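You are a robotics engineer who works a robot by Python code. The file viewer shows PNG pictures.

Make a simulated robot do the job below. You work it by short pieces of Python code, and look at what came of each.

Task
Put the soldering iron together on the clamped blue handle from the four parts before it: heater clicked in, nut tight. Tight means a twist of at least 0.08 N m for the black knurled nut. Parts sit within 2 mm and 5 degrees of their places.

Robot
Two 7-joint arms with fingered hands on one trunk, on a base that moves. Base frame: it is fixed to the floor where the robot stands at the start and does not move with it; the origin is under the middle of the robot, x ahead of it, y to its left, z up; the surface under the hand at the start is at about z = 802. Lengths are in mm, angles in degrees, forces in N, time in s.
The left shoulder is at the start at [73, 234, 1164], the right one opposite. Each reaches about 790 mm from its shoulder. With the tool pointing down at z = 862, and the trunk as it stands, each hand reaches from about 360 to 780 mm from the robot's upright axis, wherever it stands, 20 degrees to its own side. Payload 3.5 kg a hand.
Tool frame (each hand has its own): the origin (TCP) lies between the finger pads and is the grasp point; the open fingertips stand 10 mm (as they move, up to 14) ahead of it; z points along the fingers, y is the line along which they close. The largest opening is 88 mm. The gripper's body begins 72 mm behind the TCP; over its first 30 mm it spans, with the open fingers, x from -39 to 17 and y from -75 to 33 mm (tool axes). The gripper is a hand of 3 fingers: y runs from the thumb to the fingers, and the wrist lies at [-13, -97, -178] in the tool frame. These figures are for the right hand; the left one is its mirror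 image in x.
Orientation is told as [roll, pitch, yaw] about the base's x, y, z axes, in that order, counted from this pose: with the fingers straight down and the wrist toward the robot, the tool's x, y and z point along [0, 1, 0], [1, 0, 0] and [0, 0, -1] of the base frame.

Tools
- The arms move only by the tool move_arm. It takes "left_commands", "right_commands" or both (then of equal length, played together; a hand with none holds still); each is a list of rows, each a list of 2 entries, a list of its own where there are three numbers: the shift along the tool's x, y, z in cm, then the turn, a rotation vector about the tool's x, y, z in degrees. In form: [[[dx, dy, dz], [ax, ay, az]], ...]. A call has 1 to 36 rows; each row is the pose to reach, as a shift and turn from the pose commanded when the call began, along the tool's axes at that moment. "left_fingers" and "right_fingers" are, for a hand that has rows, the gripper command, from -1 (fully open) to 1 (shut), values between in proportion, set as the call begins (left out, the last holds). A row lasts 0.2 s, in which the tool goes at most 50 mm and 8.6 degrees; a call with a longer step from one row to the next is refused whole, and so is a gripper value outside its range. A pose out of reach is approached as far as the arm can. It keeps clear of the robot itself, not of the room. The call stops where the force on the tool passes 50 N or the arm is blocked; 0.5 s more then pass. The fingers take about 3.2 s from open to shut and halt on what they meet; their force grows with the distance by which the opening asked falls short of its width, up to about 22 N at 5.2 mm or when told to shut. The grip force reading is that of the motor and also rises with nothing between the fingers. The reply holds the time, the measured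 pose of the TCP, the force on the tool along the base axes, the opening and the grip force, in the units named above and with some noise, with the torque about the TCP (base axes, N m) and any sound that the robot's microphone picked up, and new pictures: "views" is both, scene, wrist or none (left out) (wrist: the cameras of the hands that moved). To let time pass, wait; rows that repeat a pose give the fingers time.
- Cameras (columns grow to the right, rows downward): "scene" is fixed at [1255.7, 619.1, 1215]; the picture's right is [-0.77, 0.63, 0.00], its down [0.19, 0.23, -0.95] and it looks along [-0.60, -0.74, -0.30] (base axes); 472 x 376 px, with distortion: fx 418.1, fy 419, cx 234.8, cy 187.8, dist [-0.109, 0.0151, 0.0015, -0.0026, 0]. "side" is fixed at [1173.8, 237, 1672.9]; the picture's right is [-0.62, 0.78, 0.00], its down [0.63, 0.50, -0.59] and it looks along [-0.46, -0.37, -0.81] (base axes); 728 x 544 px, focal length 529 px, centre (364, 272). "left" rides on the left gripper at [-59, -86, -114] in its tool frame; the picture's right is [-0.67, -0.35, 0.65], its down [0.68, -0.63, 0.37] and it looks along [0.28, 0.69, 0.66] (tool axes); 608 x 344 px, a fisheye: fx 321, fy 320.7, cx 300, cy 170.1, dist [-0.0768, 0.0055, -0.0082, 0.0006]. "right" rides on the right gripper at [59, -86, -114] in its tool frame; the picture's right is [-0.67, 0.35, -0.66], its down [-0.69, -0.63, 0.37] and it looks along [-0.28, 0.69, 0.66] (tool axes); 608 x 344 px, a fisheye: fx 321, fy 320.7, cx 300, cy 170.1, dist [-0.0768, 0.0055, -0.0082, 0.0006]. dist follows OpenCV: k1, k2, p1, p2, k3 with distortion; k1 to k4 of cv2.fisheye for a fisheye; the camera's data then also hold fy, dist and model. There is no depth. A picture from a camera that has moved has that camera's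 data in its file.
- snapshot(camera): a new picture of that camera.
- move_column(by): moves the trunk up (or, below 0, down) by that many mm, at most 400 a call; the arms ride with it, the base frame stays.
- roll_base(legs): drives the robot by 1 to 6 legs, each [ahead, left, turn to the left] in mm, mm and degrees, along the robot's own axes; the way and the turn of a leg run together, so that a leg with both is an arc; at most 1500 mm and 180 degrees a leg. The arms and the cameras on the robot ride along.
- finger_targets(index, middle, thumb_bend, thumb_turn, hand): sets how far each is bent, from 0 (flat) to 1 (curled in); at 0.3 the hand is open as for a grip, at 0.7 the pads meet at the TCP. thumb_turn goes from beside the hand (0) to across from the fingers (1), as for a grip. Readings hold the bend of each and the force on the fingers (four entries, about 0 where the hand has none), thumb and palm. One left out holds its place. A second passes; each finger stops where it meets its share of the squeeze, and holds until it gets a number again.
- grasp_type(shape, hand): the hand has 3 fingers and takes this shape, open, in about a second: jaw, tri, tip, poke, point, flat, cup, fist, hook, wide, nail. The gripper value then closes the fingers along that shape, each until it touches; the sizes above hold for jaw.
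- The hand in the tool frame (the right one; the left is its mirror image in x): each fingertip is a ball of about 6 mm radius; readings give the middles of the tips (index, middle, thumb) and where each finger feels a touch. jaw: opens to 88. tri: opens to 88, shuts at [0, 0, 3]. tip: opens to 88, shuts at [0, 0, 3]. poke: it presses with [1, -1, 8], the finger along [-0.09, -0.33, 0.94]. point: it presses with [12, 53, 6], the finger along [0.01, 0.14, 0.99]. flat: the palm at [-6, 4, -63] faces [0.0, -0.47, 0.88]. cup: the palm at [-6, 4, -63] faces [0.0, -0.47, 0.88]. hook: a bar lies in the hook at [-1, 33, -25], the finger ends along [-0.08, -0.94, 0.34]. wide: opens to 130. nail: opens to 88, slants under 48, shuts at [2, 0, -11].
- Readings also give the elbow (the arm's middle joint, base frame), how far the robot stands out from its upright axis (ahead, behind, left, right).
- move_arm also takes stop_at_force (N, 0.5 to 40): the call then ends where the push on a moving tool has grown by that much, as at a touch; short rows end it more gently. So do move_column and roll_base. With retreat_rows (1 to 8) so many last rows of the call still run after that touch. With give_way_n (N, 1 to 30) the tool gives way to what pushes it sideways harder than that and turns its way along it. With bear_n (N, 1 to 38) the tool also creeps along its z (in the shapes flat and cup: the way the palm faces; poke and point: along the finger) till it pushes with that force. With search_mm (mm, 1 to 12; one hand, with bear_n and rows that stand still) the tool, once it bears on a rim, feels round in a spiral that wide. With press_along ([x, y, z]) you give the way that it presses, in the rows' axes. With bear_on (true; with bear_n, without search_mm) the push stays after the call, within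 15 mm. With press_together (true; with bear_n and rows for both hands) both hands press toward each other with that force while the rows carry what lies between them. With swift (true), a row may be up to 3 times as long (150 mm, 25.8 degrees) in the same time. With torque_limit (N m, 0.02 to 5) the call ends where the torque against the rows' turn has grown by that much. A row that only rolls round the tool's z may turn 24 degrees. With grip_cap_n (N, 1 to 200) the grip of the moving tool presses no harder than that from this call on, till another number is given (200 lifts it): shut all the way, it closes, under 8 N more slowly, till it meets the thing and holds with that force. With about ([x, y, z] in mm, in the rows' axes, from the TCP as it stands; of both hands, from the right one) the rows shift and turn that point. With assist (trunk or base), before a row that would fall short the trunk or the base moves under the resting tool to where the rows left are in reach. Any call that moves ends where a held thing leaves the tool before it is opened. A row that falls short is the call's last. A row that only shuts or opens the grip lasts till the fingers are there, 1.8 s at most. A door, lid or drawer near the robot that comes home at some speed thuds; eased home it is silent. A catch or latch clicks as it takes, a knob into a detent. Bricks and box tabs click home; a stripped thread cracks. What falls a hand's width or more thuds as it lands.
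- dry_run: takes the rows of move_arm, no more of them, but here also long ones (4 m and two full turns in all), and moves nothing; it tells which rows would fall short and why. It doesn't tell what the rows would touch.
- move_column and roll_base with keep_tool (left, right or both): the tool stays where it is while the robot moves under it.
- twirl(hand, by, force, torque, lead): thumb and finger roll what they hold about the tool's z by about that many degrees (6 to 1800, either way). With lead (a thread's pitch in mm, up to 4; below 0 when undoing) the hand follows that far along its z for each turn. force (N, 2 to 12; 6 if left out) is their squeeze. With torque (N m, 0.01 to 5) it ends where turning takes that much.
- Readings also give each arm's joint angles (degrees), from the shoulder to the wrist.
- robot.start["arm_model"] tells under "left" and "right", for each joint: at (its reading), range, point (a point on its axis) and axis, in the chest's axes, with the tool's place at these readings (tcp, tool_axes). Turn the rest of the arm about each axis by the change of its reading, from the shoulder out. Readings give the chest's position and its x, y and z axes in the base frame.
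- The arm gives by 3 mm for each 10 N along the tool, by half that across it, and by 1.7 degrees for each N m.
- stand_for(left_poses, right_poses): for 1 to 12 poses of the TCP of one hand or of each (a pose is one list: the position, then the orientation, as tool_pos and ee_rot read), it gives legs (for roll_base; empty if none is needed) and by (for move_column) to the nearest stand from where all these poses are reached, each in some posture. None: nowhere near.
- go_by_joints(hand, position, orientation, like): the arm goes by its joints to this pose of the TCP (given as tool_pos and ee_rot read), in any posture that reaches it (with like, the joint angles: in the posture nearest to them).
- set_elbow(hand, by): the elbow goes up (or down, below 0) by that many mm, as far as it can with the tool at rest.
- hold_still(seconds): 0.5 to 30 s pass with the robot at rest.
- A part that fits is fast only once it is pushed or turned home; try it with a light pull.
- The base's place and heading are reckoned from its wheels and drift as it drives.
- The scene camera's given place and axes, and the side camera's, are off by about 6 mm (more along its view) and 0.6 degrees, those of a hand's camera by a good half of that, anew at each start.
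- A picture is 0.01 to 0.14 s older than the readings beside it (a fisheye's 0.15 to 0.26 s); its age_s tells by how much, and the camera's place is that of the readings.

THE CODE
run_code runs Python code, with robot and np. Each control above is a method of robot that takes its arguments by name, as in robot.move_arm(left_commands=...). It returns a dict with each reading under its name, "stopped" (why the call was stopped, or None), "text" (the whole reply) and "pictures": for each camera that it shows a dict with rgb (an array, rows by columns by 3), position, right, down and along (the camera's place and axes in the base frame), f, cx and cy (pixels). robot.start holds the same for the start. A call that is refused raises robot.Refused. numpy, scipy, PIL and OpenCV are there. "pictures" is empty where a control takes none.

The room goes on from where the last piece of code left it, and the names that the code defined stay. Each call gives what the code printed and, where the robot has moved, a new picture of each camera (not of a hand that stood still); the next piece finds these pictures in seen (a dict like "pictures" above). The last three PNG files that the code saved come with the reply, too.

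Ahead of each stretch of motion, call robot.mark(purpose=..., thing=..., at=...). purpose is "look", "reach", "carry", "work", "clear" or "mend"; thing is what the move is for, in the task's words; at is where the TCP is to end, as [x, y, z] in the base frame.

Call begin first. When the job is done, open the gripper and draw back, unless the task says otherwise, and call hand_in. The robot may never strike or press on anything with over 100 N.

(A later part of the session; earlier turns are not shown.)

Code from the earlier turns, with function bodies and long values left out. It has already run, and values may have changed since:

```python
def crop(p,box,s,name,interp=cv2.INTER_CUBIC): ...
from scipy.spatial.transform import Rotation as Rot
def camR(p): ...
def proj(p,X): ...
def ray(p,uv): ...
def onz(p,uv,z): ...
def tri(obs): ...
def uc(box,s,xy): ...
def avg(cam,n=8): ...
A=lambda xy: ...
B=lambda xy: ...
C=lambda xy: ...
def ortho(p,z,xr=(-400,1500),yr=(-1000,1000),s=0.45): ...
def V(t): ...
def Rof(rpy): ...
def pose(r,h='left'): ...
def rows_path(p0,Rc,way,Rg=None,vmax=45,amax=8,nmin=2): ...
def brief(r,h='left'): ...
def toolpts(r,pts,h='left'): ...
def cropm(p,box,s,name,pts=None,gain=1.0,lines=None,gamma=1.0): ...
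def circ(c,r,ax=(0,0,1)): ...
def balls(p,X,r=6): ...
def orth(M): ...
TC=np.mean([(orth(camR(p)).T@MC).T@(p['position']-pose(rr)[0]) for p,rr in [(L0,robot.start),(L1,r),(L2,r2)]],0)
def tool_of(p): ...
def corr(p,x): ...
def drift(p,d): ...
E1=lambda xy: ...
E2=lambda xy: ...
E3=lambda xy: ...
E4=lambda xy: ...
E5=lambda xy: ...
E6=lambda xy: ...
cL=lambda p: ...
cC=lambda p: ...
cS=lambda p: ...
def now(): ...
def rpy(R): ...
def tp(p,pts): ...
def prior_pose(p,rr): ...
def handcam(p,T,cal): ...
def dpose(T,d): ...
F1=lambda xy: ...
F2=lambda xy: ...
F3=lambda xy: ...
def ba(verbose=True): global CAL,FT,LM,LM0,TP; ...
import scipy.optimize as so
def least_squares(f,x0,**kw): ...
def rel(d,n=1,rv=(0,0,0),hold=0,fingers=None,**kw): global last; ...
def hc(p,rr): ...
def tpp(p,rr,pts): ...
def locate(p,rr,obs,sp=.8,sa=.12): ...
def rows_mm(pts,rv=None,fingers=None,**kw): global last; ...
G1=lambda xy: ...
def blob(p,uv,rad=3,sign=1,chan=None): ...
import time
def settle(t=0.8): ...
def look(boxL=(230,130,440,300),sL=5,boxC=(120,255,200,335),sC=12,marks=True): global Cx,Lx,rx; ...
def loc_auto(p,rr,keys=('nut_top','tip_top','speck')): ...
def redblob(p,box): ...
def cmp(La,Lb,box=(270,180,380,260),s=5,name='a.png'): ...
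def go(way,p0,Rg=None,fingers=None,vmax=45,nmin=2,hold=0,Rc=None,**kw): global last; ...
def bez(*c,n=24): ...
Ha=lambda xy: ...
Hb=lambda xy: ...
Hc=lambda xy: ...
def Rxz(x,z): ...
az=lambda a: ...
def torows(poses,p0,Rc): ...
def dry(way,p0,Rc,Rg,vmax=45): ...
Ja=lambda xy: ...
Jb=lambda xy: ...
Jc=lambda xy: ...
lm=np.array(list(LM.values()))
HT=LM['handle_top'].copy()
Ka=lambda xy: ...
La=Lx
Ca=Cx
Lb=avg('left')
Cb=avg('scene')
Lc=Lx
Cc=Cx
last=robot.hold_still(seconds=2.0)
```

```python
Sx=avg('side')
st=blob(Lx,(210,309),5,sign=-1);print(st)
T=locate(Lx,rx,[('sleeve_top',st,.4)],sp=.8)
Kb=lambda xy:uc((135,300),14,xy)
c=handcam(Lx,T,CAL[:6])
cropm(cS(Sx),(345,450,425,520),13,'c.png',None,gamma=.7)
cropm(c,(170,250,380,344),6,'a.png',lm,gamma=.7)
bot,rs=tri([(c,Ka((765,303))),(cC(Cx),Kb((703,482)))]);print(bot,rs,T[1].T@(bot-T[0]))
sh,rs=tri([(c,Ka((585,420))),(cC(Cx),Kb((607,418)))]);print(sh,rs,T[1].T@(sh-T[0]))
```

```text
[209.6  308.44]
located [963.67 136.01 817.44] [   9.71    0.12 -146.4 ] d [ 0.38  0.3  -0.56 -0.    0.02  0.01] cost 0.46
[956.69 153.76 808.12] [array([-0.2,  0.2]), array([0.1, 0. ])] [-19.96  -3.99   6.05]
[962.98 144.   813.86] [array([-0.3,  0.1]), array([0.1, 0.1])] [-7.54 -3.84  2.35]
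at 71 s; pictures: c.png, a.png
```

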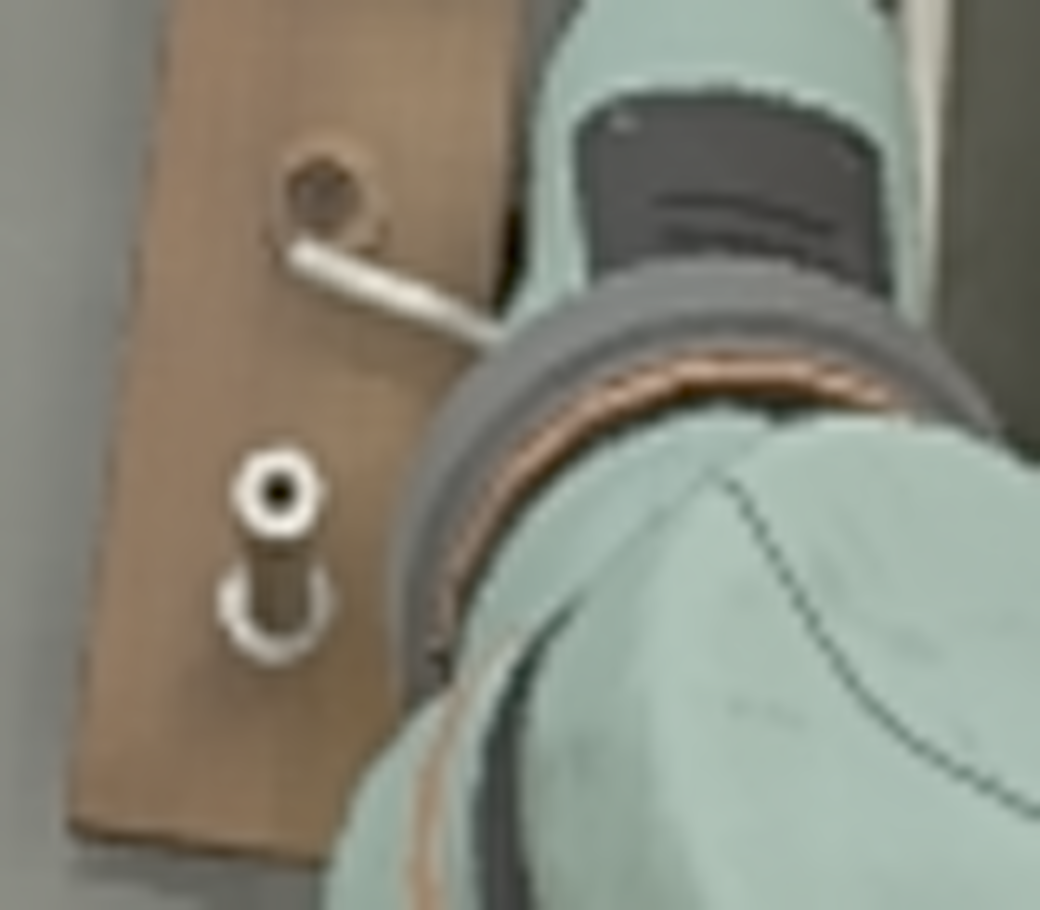

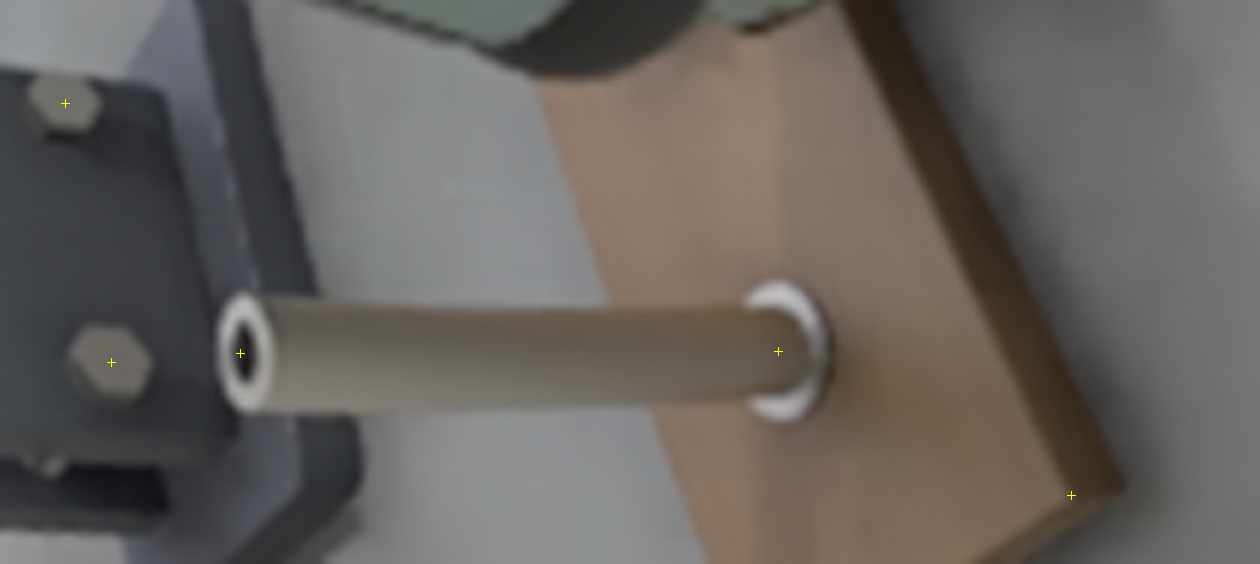

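```python
top,rs=tri([(cC(Cx),Kb((286,230))),(cS(Sx),Hc((293,253)))]);print(top,rs,T[1].T@(top-T[0]))
h_top=T[1].T@(top-T[0]);h_bot=np.array([-20,-3.8,6.3]);h_ax=h_top-h_bot;print(np.linalg.norm(h_ax));h_ax/=np.linalg.norm(h_ax);print(h_ax)
def align(R,a_tool,target=(0,0,1)):
    a=R@a_tool;v=np.cross(a,target);s=np.linalg.norm(v)
    return Rot.from_rotvec(v/max(s,1e-12)*np.arctan2(s,a@np.array(target))).as_matrix()@R
Ri=align(Rxz((0,0,1),az(22)),h_ax)
goal=HT+[0,0,12]-Ri@h_bot;print(goal,rpy(Ri))
p0,Rc=T
def plan(ctrl,Rc,Rg,n,r0=0.,r1=1.):
    pts=np.array([ctrl[0]]+bez(*ctrl,n=200));cum=np.r_[0,np.cumsum(np.linalg.norm(np.diff(pts,axis=0),axis=1))]
    rv=Rot.from_matrix(Rc.T@Rg).as_rotvec();out=[]
    for t in np.arange(1,n+1)/n:
        s=.3*t+.7*(3*t*t-2*t**3);u=np.clip((t-r0)/(r1-r0),0,1);u=.5*u+.5*(3*u*u-2*u**3)
        out.append((np.array([np.interp(s*cum[-1],cum,pts[:,i]) for i in range(3)]),Rc@Rot.from_rotvec(rv*u).as_matrix()))
    return out
PL=plan([p0,p0+[0,0,70],p0+[15,-50,150],goal+[0,0,50],goal],Rc,Ri,21,.08,.97)
for p,R in PL+[(goal-[0,0,20],Ri)]: print(p,'cam',p+R@TC,'wrist',p+R@np.array([13,-97,-178]),'plug',p+R@h_bot)
rows=torows(PL,p0,Rc)
print(max(np.linalg.norm(np.diff([rw[1] for rw in rows],axis=0),axis=1)))
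print(robot.dry_run(left_commands=rows+torows([(goal-[0,0,22],Ri)],p0,Rc))['text'])
```

```text
[978.34  98.23 820.65] [array([ 0., -0.]), array([-0.,  0.])] [39.56  8.69  3.49]
60.922980608816175
[ 0.98  0.2  -0.05]
[1011.96  -23.42  949.04] [ 87.3  -11.83 -67.72]
[963.7  135.91 822.44] cam [992.3  247.8  925.41] wrist [1034.64  203.73 1000.29] plug [956.56 153.56 812.86]
[963.84 135.44 829.7 ] cam [989.91 248.21 932.38] wrist [1031.84  205.04 1008.02] plug [956.62 152.95 819.94]
[964.2  134.27 838.95] cam [980.78 250.04 940.24] wrist [1021.01  210.2  1018.58] plug [956.69 151.26 828.5 ]
[964.85 132.07 849.83] cam [969.81 250.92 948.78] wrist [1007.61  215.12 1030.22] plug [957.08 148.39 838.55]
[965.91 128.58 861.98] cam [957.41 250.14 957.32] wrist [ 991.93  218.93 1042.04] plug [957.93 144.08 849.73]
[967.42 123.57 874.97] cam [944.05 247.07 965.2 ] wrist [ 974.34  220.85 1053.16] plug [959.33 138.12 861.66]
[969.41 116.96 888.38] cam [930.23 241.23 971.81] wrist [ 955.32  220.19 1062.75] plug [961.38 130.42 873.95]
[971.9  108.73 901.78] cam [916.51 232.28 976.65] wrist [ 935.42  216.43 1070.1 ] plug [964.09 121.01 886.21]
[974.84  98.98 914.79] cam [903.45 220.1  979.38] wrist [ 915.31  209.21 1074.69] plug [967.48 110.01 898.11]
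[978.2   87.88 927.07] cam [891.6  204.74 979.83] wrist [ 895.67  198.4  1076.19] plug [971.49  97.63 909.34]
[981.89  75.67 938.31] cam [881.43 186.46 977.98] wrist [ 877.18  184.06 1074.51] plug [976.05  84.14 919.65]
[985.85  62.61 948.26] cam [873.33 165.67 973.94] wrist [ 860.48  166.49 1069.73] plug [981.05  69.84 928.8 ]
[989.97  49.01 956.69] cam [867.53 142.93 967.93] wrist [ 846.06  146.16 1062.11] plug [986.38  55.09 936.58]
[994.16  35.19 963.38] cam [864.11 118.94 960.2 ] wrist [ 834.27  123.74 1052.01] plug [991.87  40.22 942.8 ]
[998.32  21.48 968.1 ] cam [862.97  94.47 950.99] wrist [ 825.25  100.02 1039.81] plug [997.39  25.61 947.21]
[1002.32    8.3   970.56] cam [863.84  70.38 940.4 ] wrist [ 818.93   75.98 1025.8 ] plug [1002.75   11.67  949.52]
[1006.     -3.81  970.35] cam [866.26  47.67 928.38] wrist [ 815.     52.74 1010.16] plug [1007.72   -1.06  949.29]
[1009.06  -13.89  966.98] cam [869.52  27.73 914.68] wrist [812.85  31.86 992.86] plug [1011.98  -11.61  946.  ]
[1011.04  -20.4   960.74] cam [872.69  12.5  899.77] wrist [811.58  15.47 974.59] plug [1015.01  -18.47  939.89]
[1011.82  -22.97  954.01] cam [875.15   2.66 886.16] wrist [810.58   4.44 958.06] plug [1016.66  -21.28  933.33]
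[1011.96  -23.42  949.04] cam [875.93  -0.07 879.1 ] wrist [810.34   1.31 950.07] plug [1017.07  -21.8   928.42]
[1011.96  -23.42  929.04] cam [875.93  -0.07 859.1 ] wrist [810.34   1.31 930.07] plug [1017.07  -21.8   908.42]
7.476062143476919
every row is in reach
left fingertips at the last pose, as now bent (base frame): [[1017.0, -29.0, 922.0], [1017.0, -28.0, 937.0], [1011.0, -16.0, 927.0]]
at 71 s; pictures: scene, side
```

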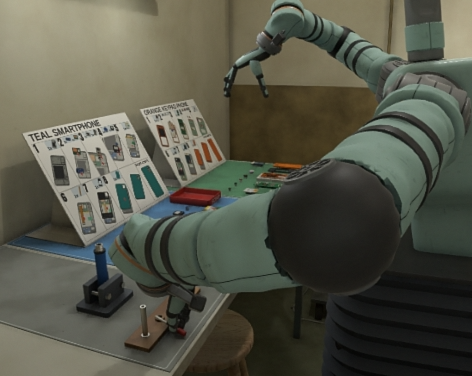

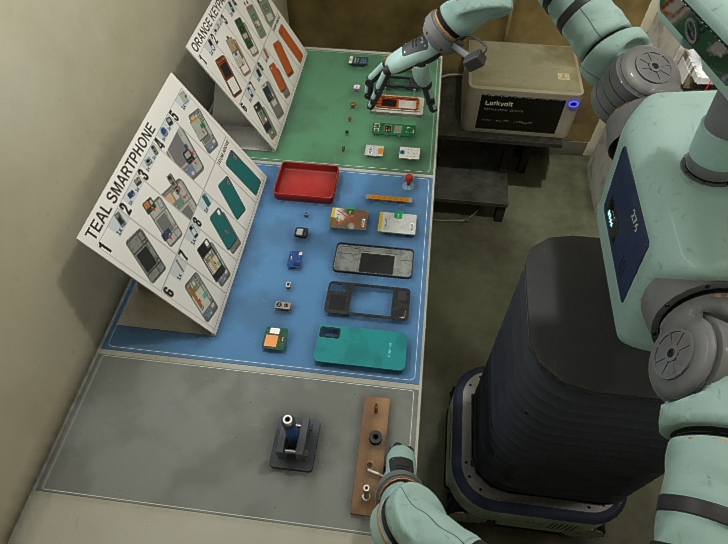

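```python
robot.mark(purpose='carry',thing='heater',at=goal.tolist())
last=robot.move_arm(left_commands=rows+[rows[-1]]*2);brief(last);print(last['left_joint angles'],last['left_elbow'])
look(boxL=(290,130,430,260),sL=7,boxC=(70,195,140,275),sC=12,marks=False)
Sx=avg('side');cropm(cS(Sx),(255,380,325,450),12,'c.png',None,gamma=.7)
print(redblob(Lx,(318,190,362,219)))
```

```text
t 73.6 stopped stopped in row 12 (left hand): the held thing left the tool; the commanded pose is now the measured one | tool_pos=[982.9, 77.3, 940.8] ee_rot=[51.0, 8.1, -104.9] ft_force=[-0.1, 1.2, 0.4] torque=[0.0, 0.02, -0.01] width=0.2 gripper_force=0.1 bend=[0.68, 0.69, 0.7, 1.0] finger forces=[0.0, 0.0, 0.0, 0.1, 0.1, 0.0] fingertips=[[-7.0, 5.4, 4.6], [7.0, 7.3, 3.8], [0.9, -6.7, 3.6]]
   > left joints allow a turn about the tool's z of: [290.0, -150.0]
   > stopped in row 12 (left hand): the held thing left the tool; the commanded pose is now the measured one
[31.8, 75.2, -36.4, 141.2, 45.7, -89.4, 32.2] [1018.5, 438.9, 1075.5]
code29:8: RuntimeWarning: invalid value encountered in divide
  return np.array([(w*xx).sum(),(w*yy).sum()])/w.sum(),w.sum()
(array([nan, nan]), np.float64(0.0))
at 74 s; pictures: scene, left, side, a.png, b.png, c.png
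```

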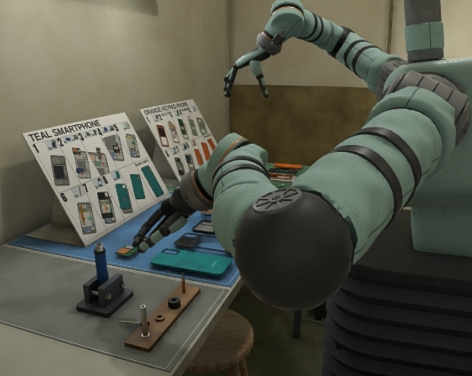

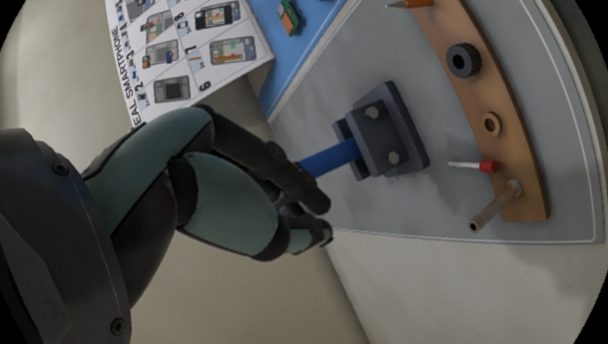

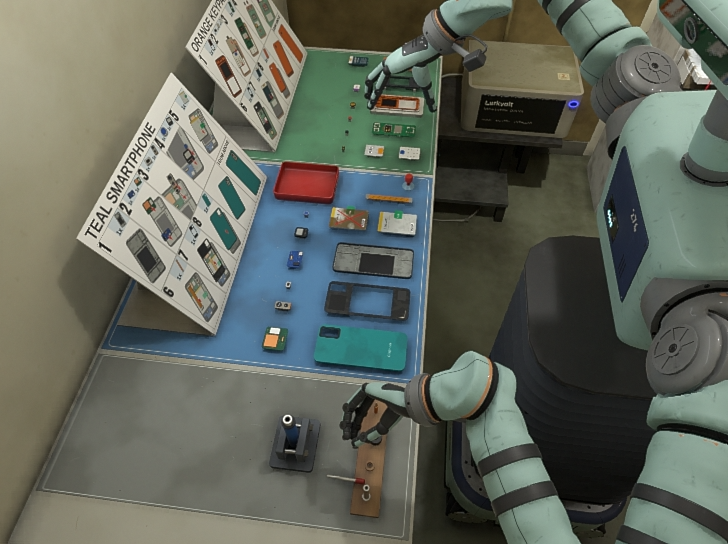

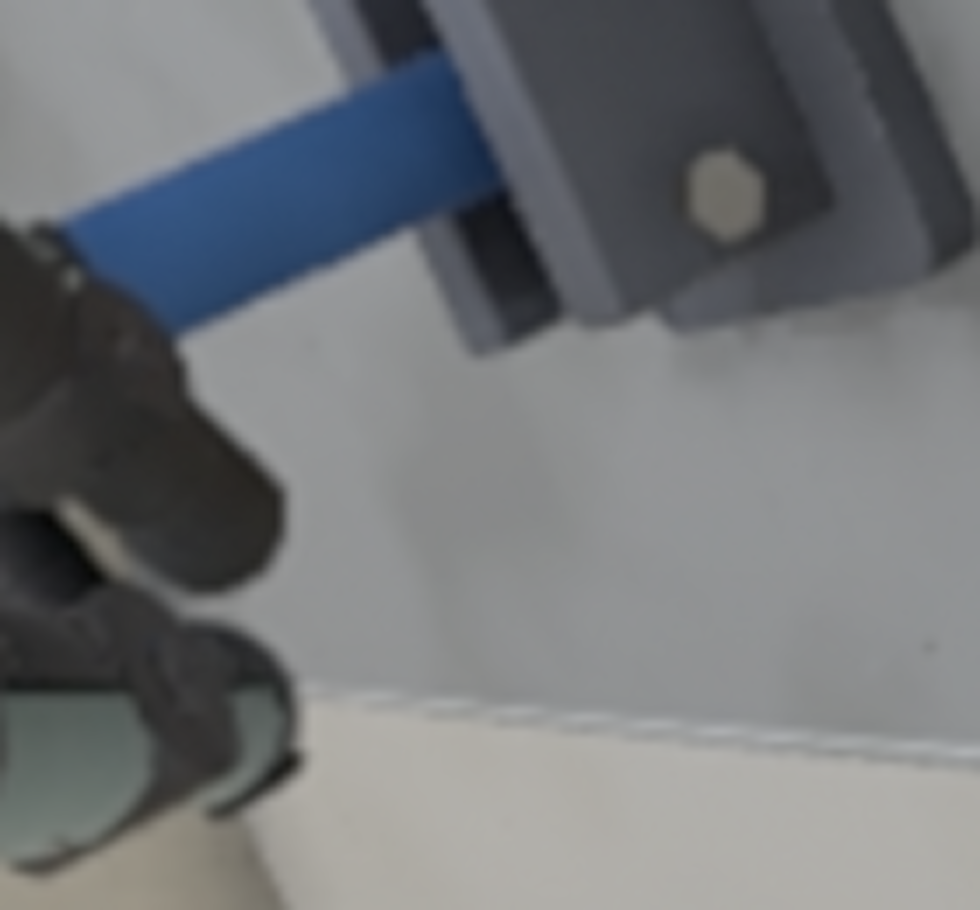

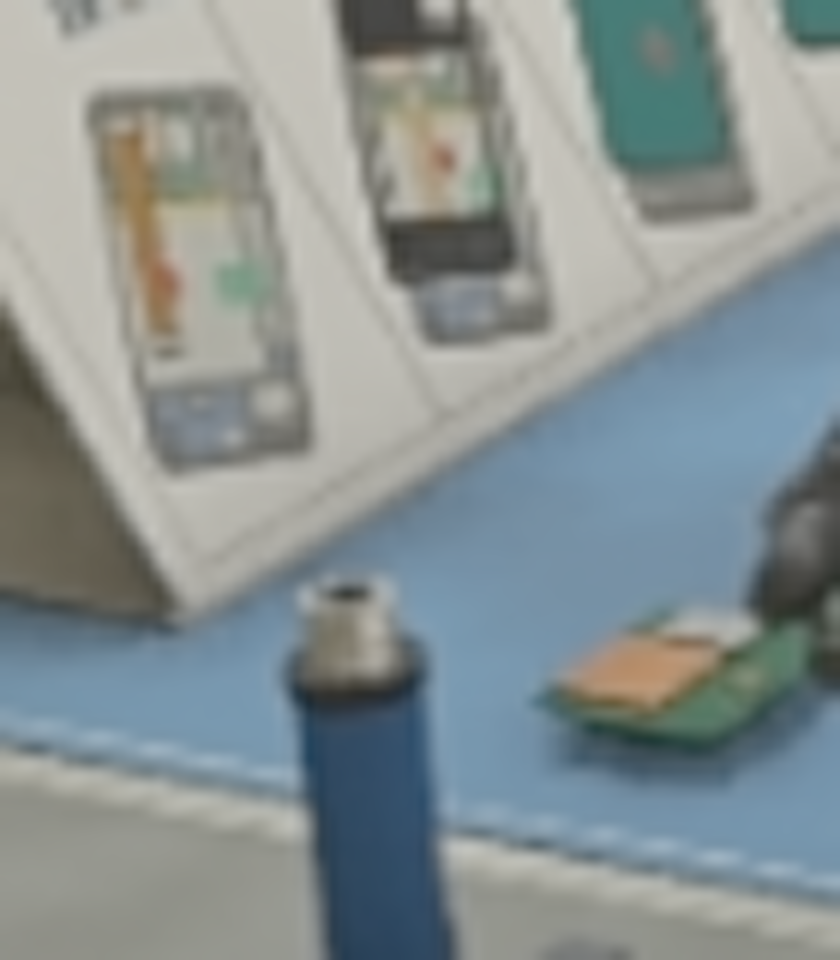

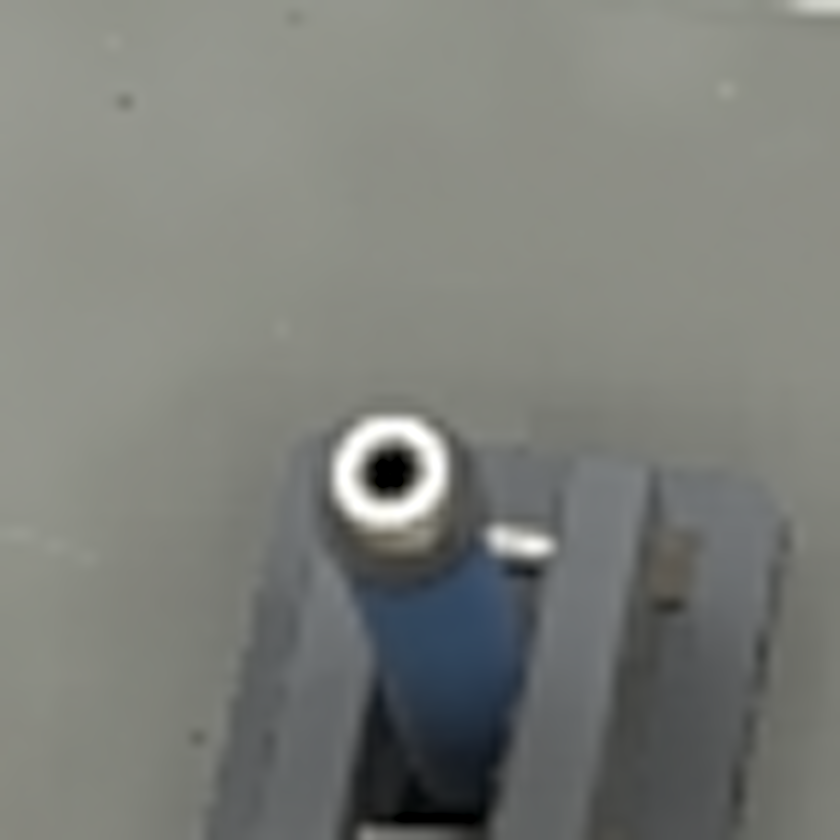

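```python
time.sleep(2.2)
look(boxL=(425,100,555,240),sL=7,boxC=(105,290,185,360),sC=13,marks=False)
Sx=avg('side');cropm(cS(Sx),(315,445,395,515),13,'c.png',[LM['sleeve_top'],LM['sleeve_base'],LM['ring']],gamma=.7);None
```

```text
at 74 s; pictures: a.png, b.png, c.png
```

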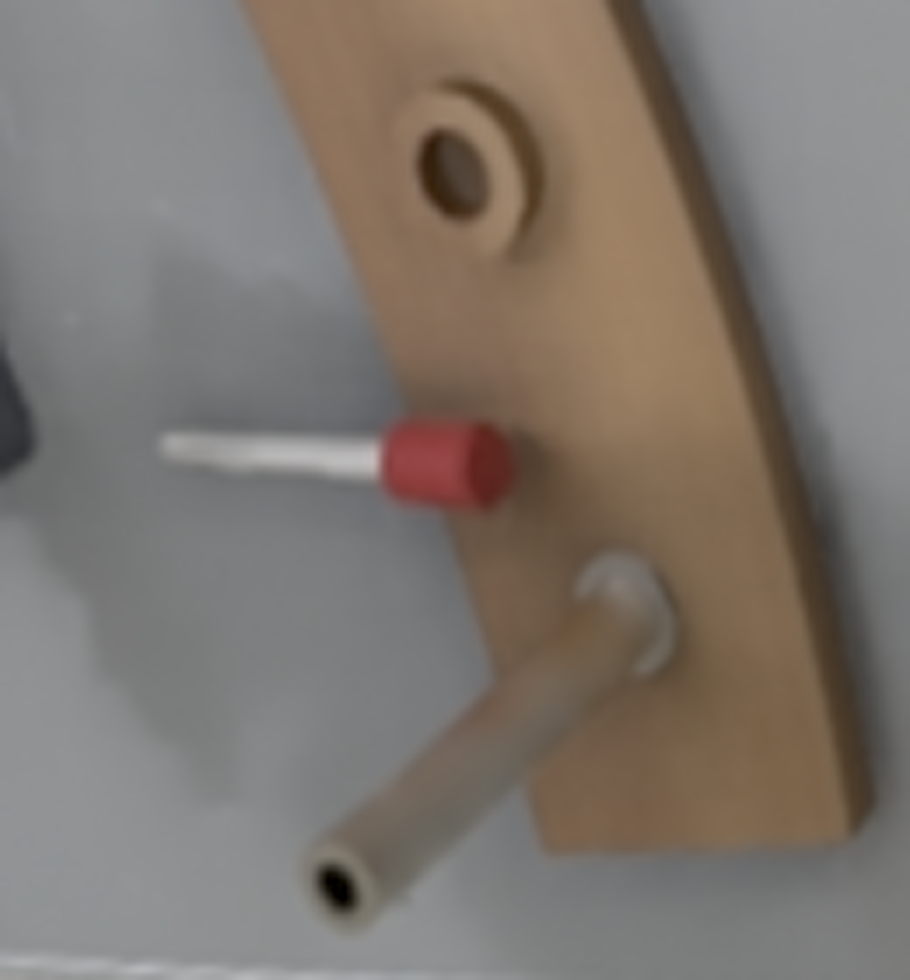

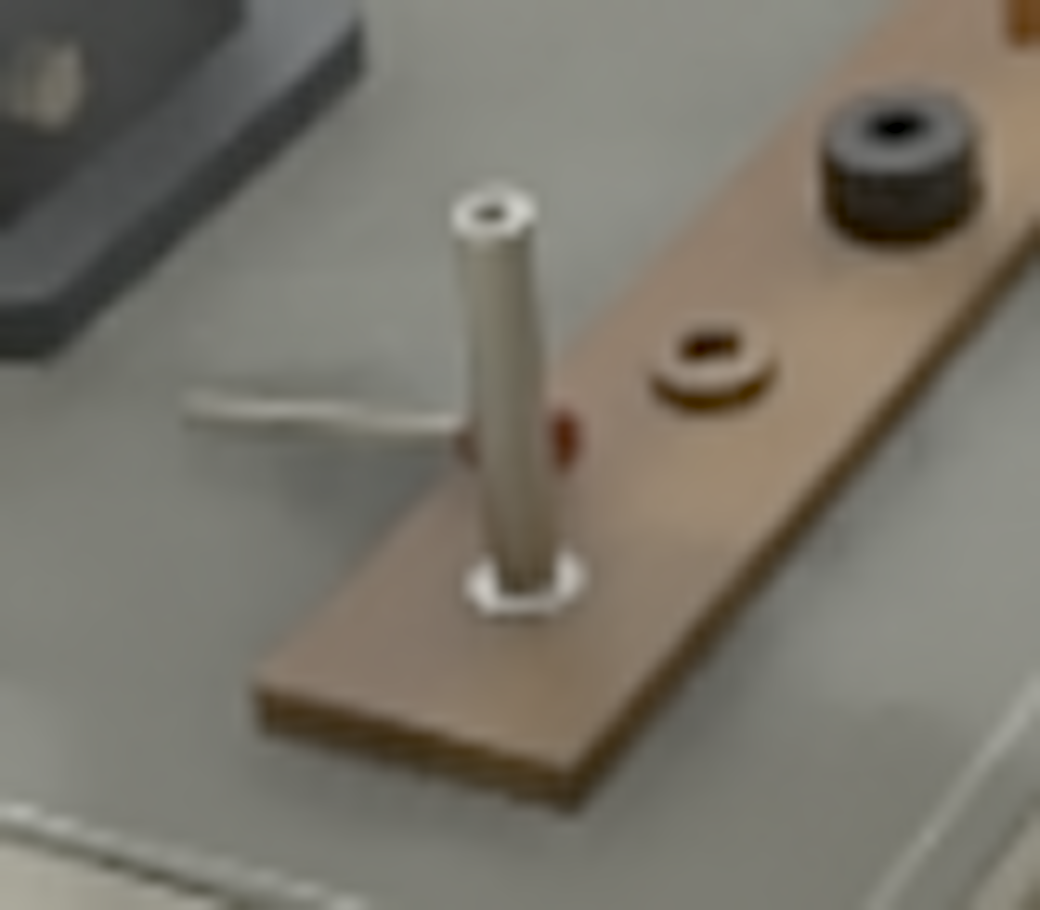

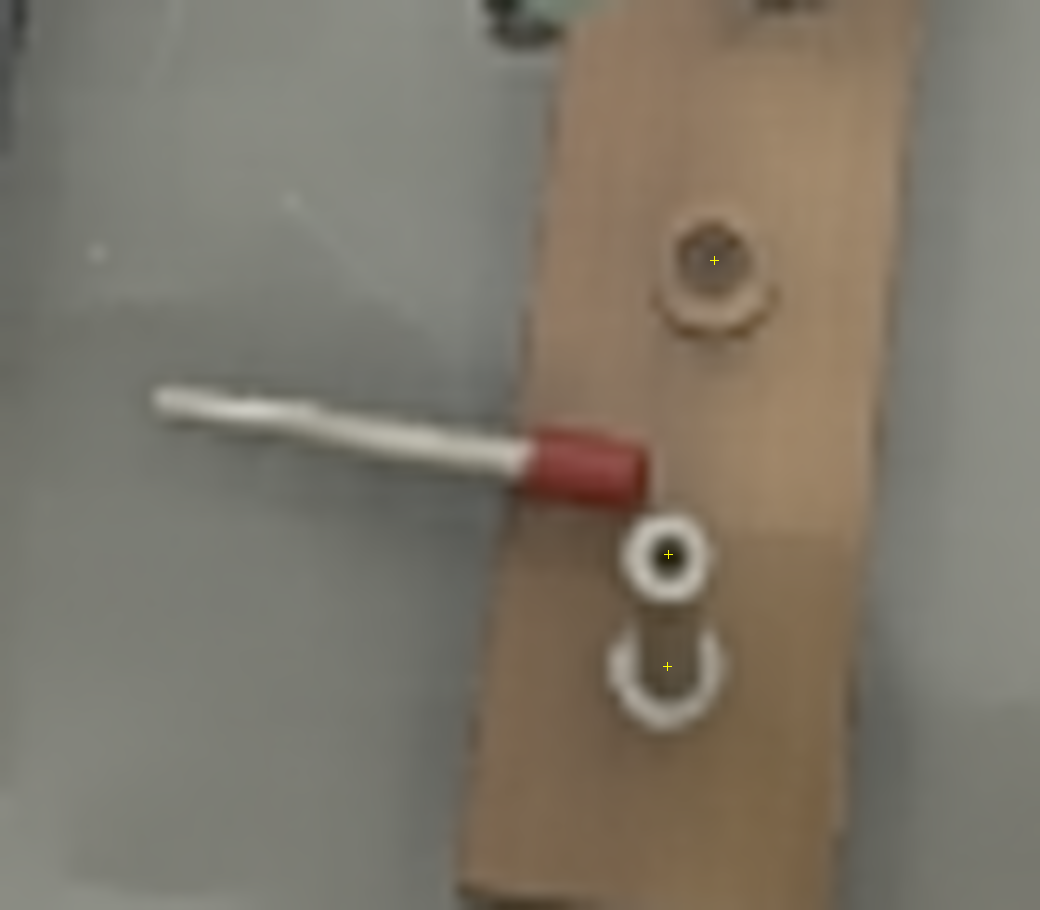

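```python
Ma=lambda xy:uc((425,100),7,xy);Mb=lambda xy:uc((105,290),13,xy);Mc=lambda xy:uc((315,445),13,xy)
Tm=locate(Lx,rx,[('ring',Ma((452,172)),.5),('sleeve_base',Ma((627,614)),.5),('sleeve_top',Ma((337,885)),.4),('c1',Ma((543,854)),.6),('c2',Ma((848,838)),.6),('bolt2',uc((290,130),7,(727,197)),.5)],sp=5,sa=2)
cm=handcam(Lx,Tm,CAL[:6]);E={}
for k,v in {'top':[(163,446),(184,407),(155,398)],'sh':[(403,461),(465,437),(526,459)],'bot':[(492,467),(575,440),(645,475)]}.items():
    obs=[(cm,Ma(v[0]),.4),(cC(Cx),Mb(v[1]),.4),(cS(Sx),Mc(v[2]),.4)]
    s=so.least_squares(lambda X:np.concatenate([(proj(p,X)-uv)/w for p,uv,w in obs]),tri([o[:2] for o in obs])[0]);E[k]=s.x;print(k,s.x,s.fun*.4)
ax=E['top']-E['bot'];print(np.linalg.norm(ax));ax/=np.linalg.norm(ax);print(ax,np.degrees(np.arctan2(ax[1],ax[0])),np.degrees(np.arcsin(ax[2])))
e=LM['c1']-LM['c4'];e/=np.linalg.norm(e);ef=np.array([e[1],-e[0],0])
for k in E: print(k,'beyond far edge',(E[k]-LM['c4'])@ef)
print('sleeve',(LM['sleeve_top']-E['sh'])@e,(LM['sleeve_top']-E['sh'])@ef)
```

```text
located [983.67  76.57 940.34] [  50.4     8.36 -105.05] d [ 1.36 -0.13 -0.33  0.45  0.54 -0.04] cost 2.24
top [1022.46   50.91  803.73] [ 0.09  0.04 -0.05 -0.04 -0.03 -0.13]
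sh [1002.01   92.3   814.11] [ 0.2   0.01  0.18 -0.29 -0.41  0.04]
bot [994.82 105.78 818.46] [ 0.31 -0.1  -0.57 -0.48  0.04 -0.02]
63.17737403128305
[ 0.44 -0.87 -0.23] -63.27025049360212 -13.486755391922824
top beyond far edge 45.15381442848
sh beyond far edge -0.7596208914233179
bot beyond far edge -15.990829069402151
sleeve 20.590026097246742 -20.165221642672428
at 74 s; pictures: none, as the robot has not moved
```

```python
shp=E['sh']-[0,0,.2];ax=E['top']-shp;ax/=np.linalg.norm(ax)
s_=(15.3-(shp-LM['c4'])@ef)/(ax@ef);G=shp+ax*s_;print(s_,G)
a_=np.degrees(np.arctan2(ax[1],ax[0]))
Rp=Rxz(az(a_)+[0,0,-np.tan(np.radians(2))],(0,0,-1))
Gt=np.r_[G[:2],809.4]-Rp@np.array([0,-.4,2.9]);pre=Gt+[0,0,12];print(Gt,rpy(Rp))
p0,Rc=prior_pose(Lx,rx)
PL=plan([p0,p0+[18,0,-20],pre+[0,0,60],pre],Rc,Rp,13,0,.85)
rows=torows(PL,p0,Rc);print(max(np.linalg.norm(np.diff([rw[1] for rw in rows],axis=0),axis=1)))
for p,R in PL: print(p,'sleeve in tool',R.T@(LM['sleeve_top']-p),'cam z',(p+R@TC)[2].round())
t=robot.dry_run(left_commands=rows)['text'];print(t);assert t.startswith('every')
robot.mark(purpose='mend',thing='heater',at=pre.tolist())
last=robot.move_arm(left_commands=rows+[rows[-1]]*2,left_fingers=0.70,grip_cap_n=2.2);brief(last)
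look(boxL=(230,130,480,344),sL=4,boxC=(105,285,185,360),sC=12)
cropm(hc(Lx,rx),(230,130,480,344),4,'a.png',list(lm)+[E['top'],shp],gamma=.7);None
```

```text
16.536590145967313 [1009.16   77.83  810.35]
[1008.85   77.56  812.3 ] [  -2.      0.   -153.72]
7.753951929947839
[985.04  76.7  937.42] sleeve in tool [-54.45 -36.66  61.42] cam z 983.0
[988.96  76.73 931.86] sleeve in tool [-51.29 -35.44  56.73] cam z 987.0
[993.29  76.81 924.09] sleeve in tool [-47.37 -34.04  50.27] cam z 991.0
[997.39  76.92 914.4 ] sleeve in tool [-43.12 -32.63  42.26] cam z 993.0
[1000.9    77.06  903.25] sleeve in tool [-39.17 -31.26  32.96] cam z 993.0
[1003.66   77.19  891.18] sleeve in tool [-36.13 -29.86  22.69] cam z 990.0
[1005.7    77.32  878.72] sleeve in tool [-34.45 -28.24  11.9 ] cam z 985.0
[1007.1    77.41  866.42] sleeve in tool [-34.24 -26.25   1.14] cam z 978.0
[1007.99   77.48  854.76] sleeve in tool [-35.32 -23.89  -9.04] cam z 969.0
[1008.5    77.53  844.24] sleeve in tool [-37.2  -21.33 -18.16] cam z 960.0
[1008.75   77.55  835.35] sleeve in tool [-39.27 -18.98 -25.84] cam z 952.0
[1008.83   77.56  828.54] sleeve in tool [-39.62 -18.81 -32.58] cam z 945.0
[1008.85   77.56  824.3 ] sleeve in tool [-39.78 -18.79 -36.83] cam z 941.0
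every row is in reach
left fingertips at the last pose, as now bent (base frame): [[1000.0, 82.0, 820.0], [1006.0, 69.0, 819.0], [1015.0, 81.0, 820.0]]
t 76.7 stopped None | tool_pos=[1009.4, 77.2, 825.1] ee_rot=[-2.1, 0.2, -153.9] ft_force=[-0.2, 0.1, -0.2] torque=[-0.01, 0.0, 0.0] width=11.7 gripper_force=0.1 bend=[0.63, 0.64, 0.64, 1.0] finger forces=[0.0, 0.0, 0.1, 0.0, 0.1, 0.0] fingertips=[[-7.2, 11.5, 3.5], [7.5, 13.3, 4.4], [0.0, -12.7, 3.1]]
   > left_mean force: [0.06, 0.27, 0.1]
   > left joints allow a turn about the tool's z of: [180.0, -160.0]
at 77 s; pictures: scene, left, side, b.png, a.png
```

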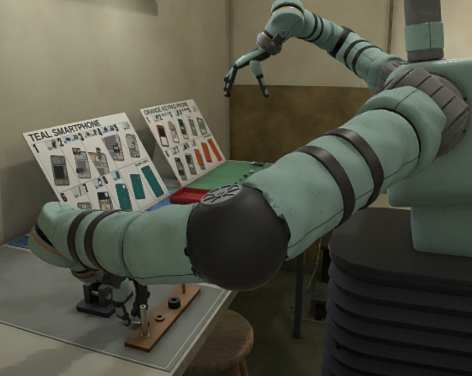

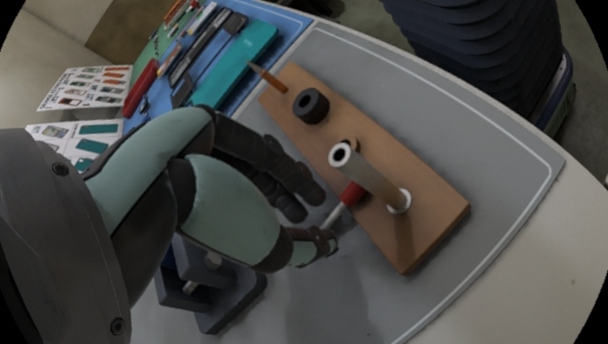

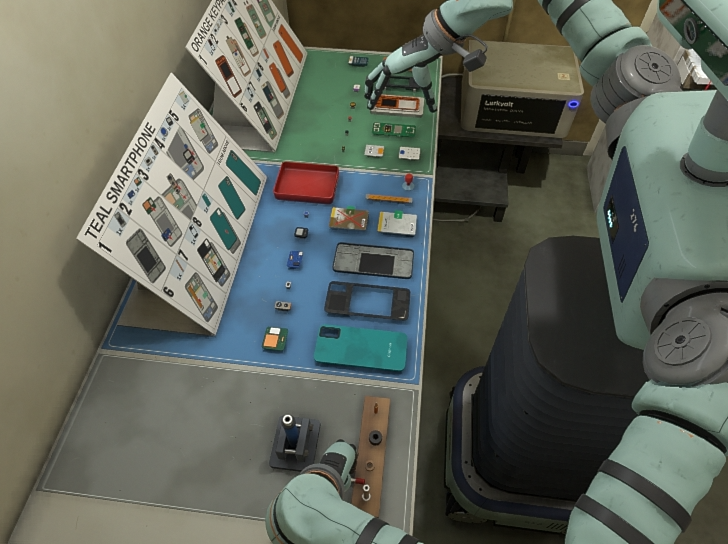

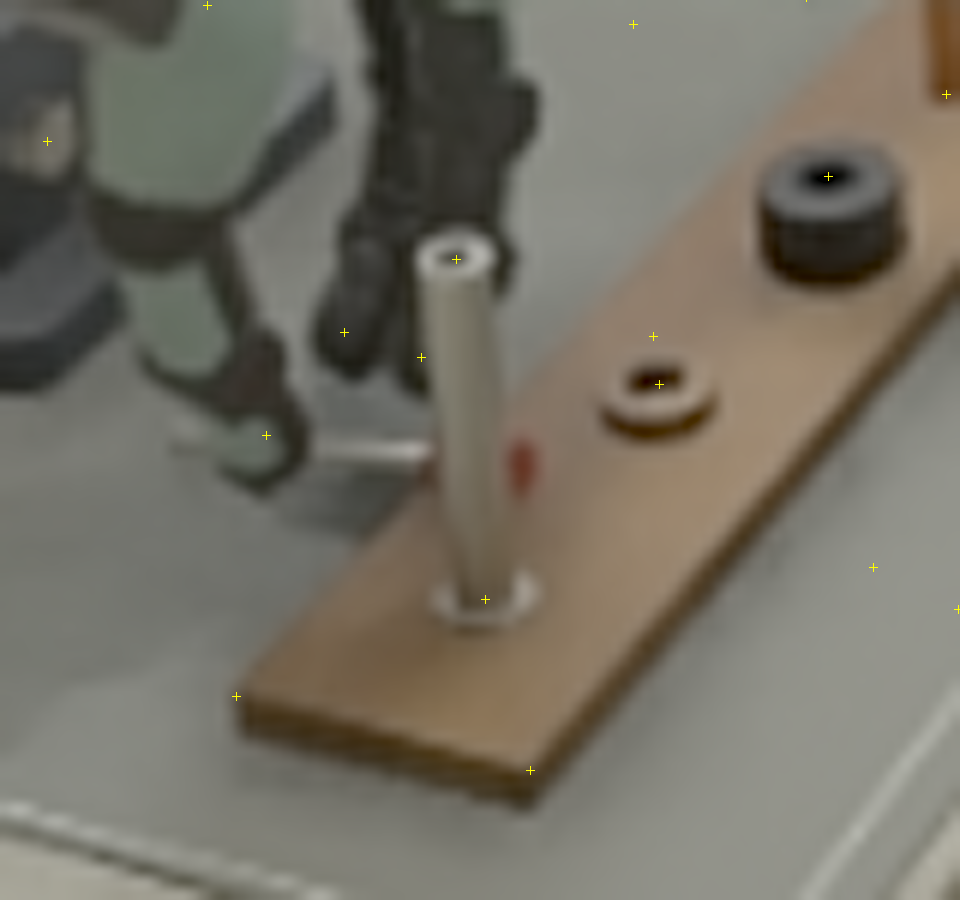

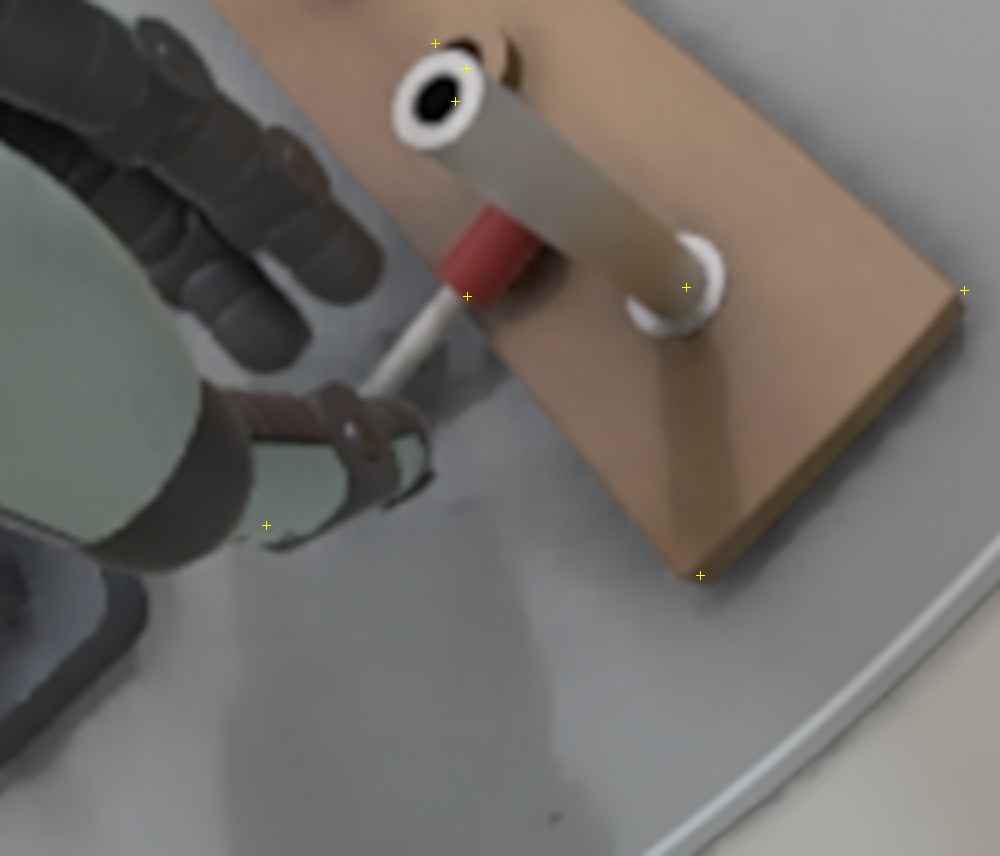

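```python
Na=lambda xy:uc((230,130),4,xy)
nt=blob(Lx,(306,103),8,sign=-1,chan=(-.6,0,1));print(nt)
T=locate(Lx,rx,[('sleeve_top',Na((438,99)),.5),('sleeve_base',Na((677,285)),.4),('c1',Na((683,573)),.6),('c2',Na((958,287)),.6),('nut_top',nt,.5)],sp=1.2)
c=handcam(Lx,T,CAL[:6])
nrm=np.cross(ray(c,Na((456,294))),ray(c,Na((379,388))));nrm/=np.linalg.norm(nrm);print('rod plane miss',(G-c['position'])@nrm,(shp-c['position'])@nrm,nrm)
Gt=np.r_[G[:2],809.2]-T[1]@np.array([0,-.4,3.0]);d=T[1].T@(Gt-T[0]);print(Gt,d)
robot.mark(purpose='mend',thing='heater',at=Gt.tolist())
rows_mm([d*[.8,.8,.35],d*[1,1,.7],d*[1,1,.92],d,d,d])
look(boxL=(230,130,480,344),sL=4,boxC=(105,285,185,360),sC=12)
cropm(hc(Lx,rx),(230,100,480,300),4,'a.png',list(lm)+[E['top'],shp],gamma=.7);None
```

```text
[304.32 100.72]
located [1009.96   78.1   823.03] [  -2.03    0.13 -153.79] d [ 0.26  0.96 -0.85 -0.05  0.01  0.01] cost 6.01
rod plane miss 0.18231718312887366 -0.14293211997520455 [-0.63 -0.48  0.6 ]
[1008.84   77.55  812.2 ] [ 0.38  1.27 10.82]
t 78.4 stopped None | tool_pos=[1007.6, 77.4, 813.5] ee_rot=[-2.1, 0.3, -153.9] ft_force=[0.4, -0.6, -0.2] torque=[0.0, 0.01, 0.03] width=13.2 gripper_force=0.1 bend=[0.65, 0.64, 0.64, 1.0] finger forces=[0.3, 0.0, 0.0, 0.0, 0.0, 0.1] fingertips=[[-7.7, 11.9, 3.0], [7.5, 13.3, 4.4], [-0.1, -13.9, 3.6]]
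   > left_mean force: [0.43, -0.15, 0.0]
   > left joints allow a turn about the tool's z of: [180.0, -160.0]
at 78 s; pictures: scene, left, side, b.png, a.png
```

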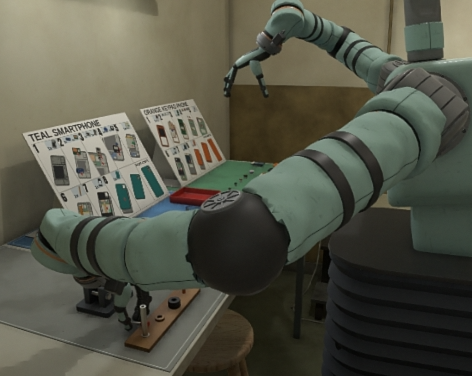

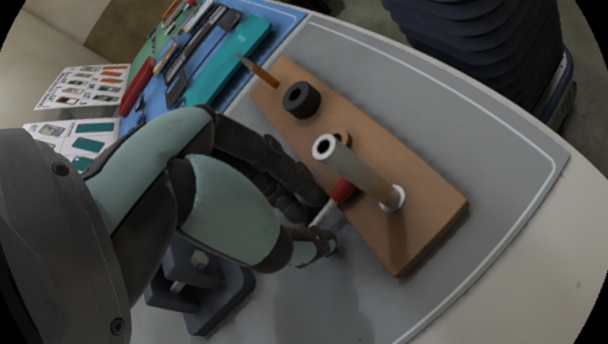

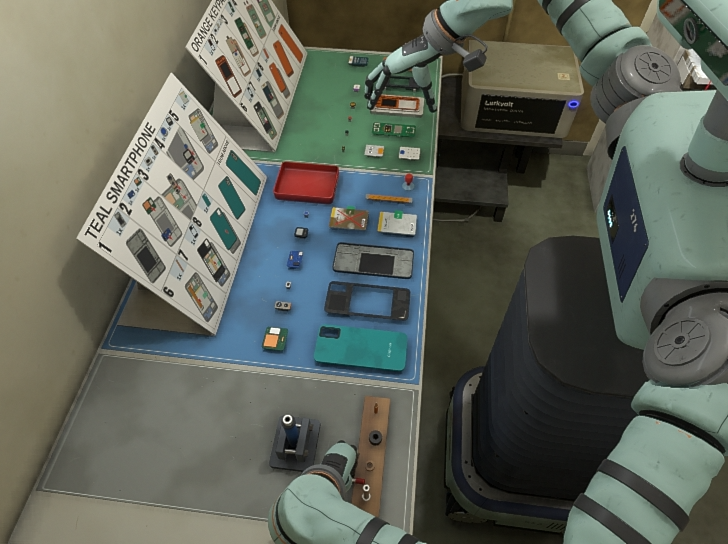

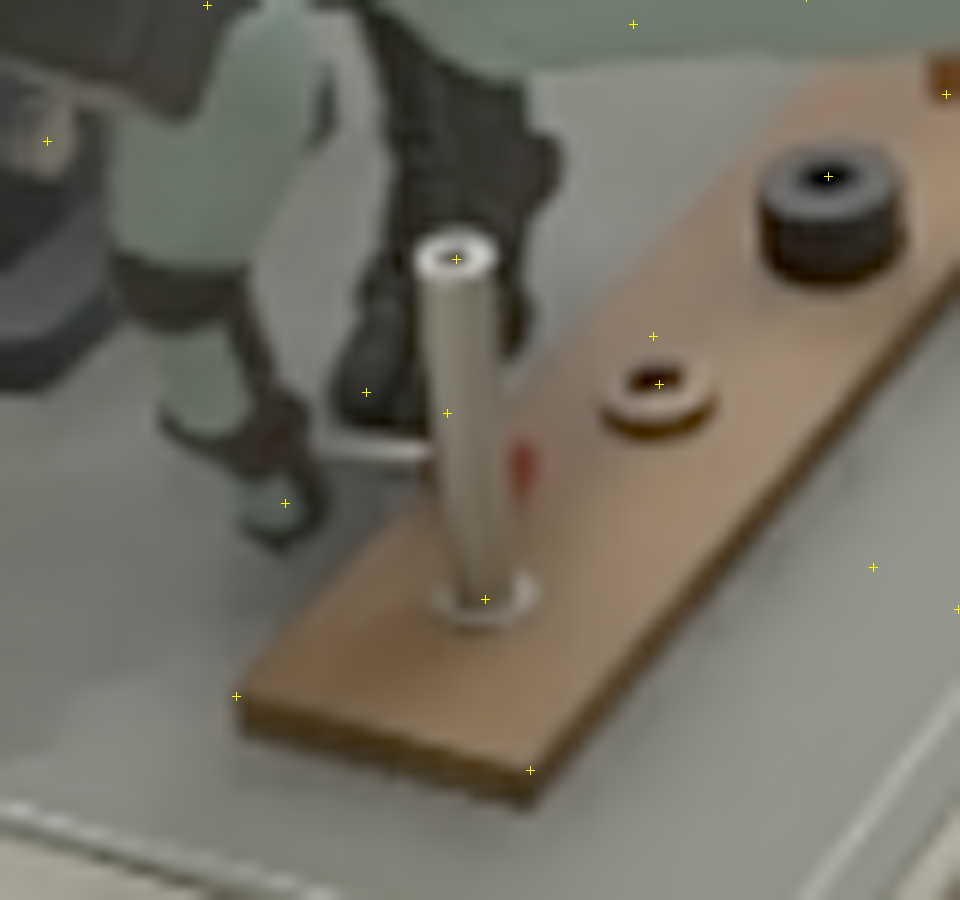

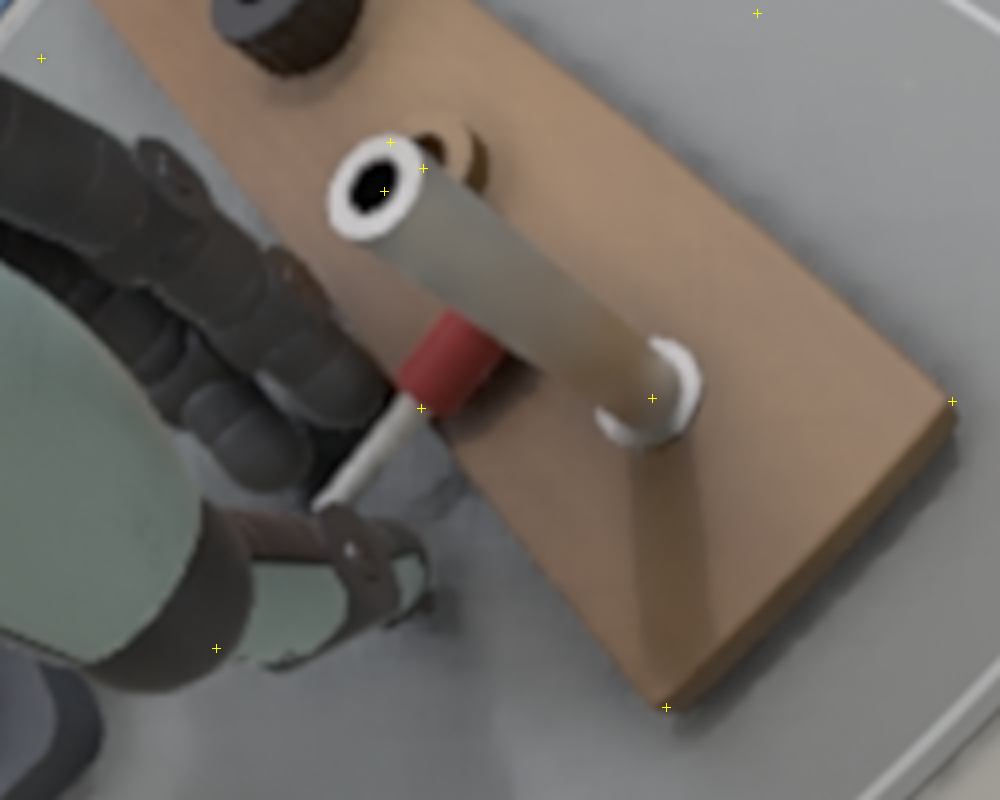

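```python
Oa=lambda xy:uc((230,100),4,xy)
nt=blob(Lx,(294,95),8,sign=-1,chan=(-.6,0,1));print(nt)
T=locate(Lx,rx,[('sleeve_top',Oa((375,187)),.5),('sleeve_base',Oa((648,391)),.4),('c1',Oa((659,702)),.6),('c2',Oa((950,397)),.6),('nut_top',nt,.5)],sp=1.2)
ft=T[0]+np.array([[-7.3,12,3.2],[7.5,12.8,3.5],[0,-13.3,3.2]])@T[1].T;print(ft,(ft-LM['c4'])@ef)
for s in [0,9,16.5,24]: print(s,T[1].T@(shp+ax*s-T[0]))
```

```text
[294.63  94.19]
located [1007.83   77.56  812.89] [  -2.      0.26 -153.8 ] d [ 0.48  0.27 -0.47 -0.08 -0.02  0.02] cost 3.44
[[ 993.8    78.91  809.89]
 [ 999.61   65.3   809.07]
 [1019.72   83.54  809.75]] [ 6.17 20.78 16.12]
0 [-15.82  -1.3   -0.46]
9 [-6.97 -1.3   1.17]
16.5 [ 0.4  -1.31  2.52]
24 [ 7.78 -1.31  3.88]
at 78 s; pictures: none, as the robot has not moved
```

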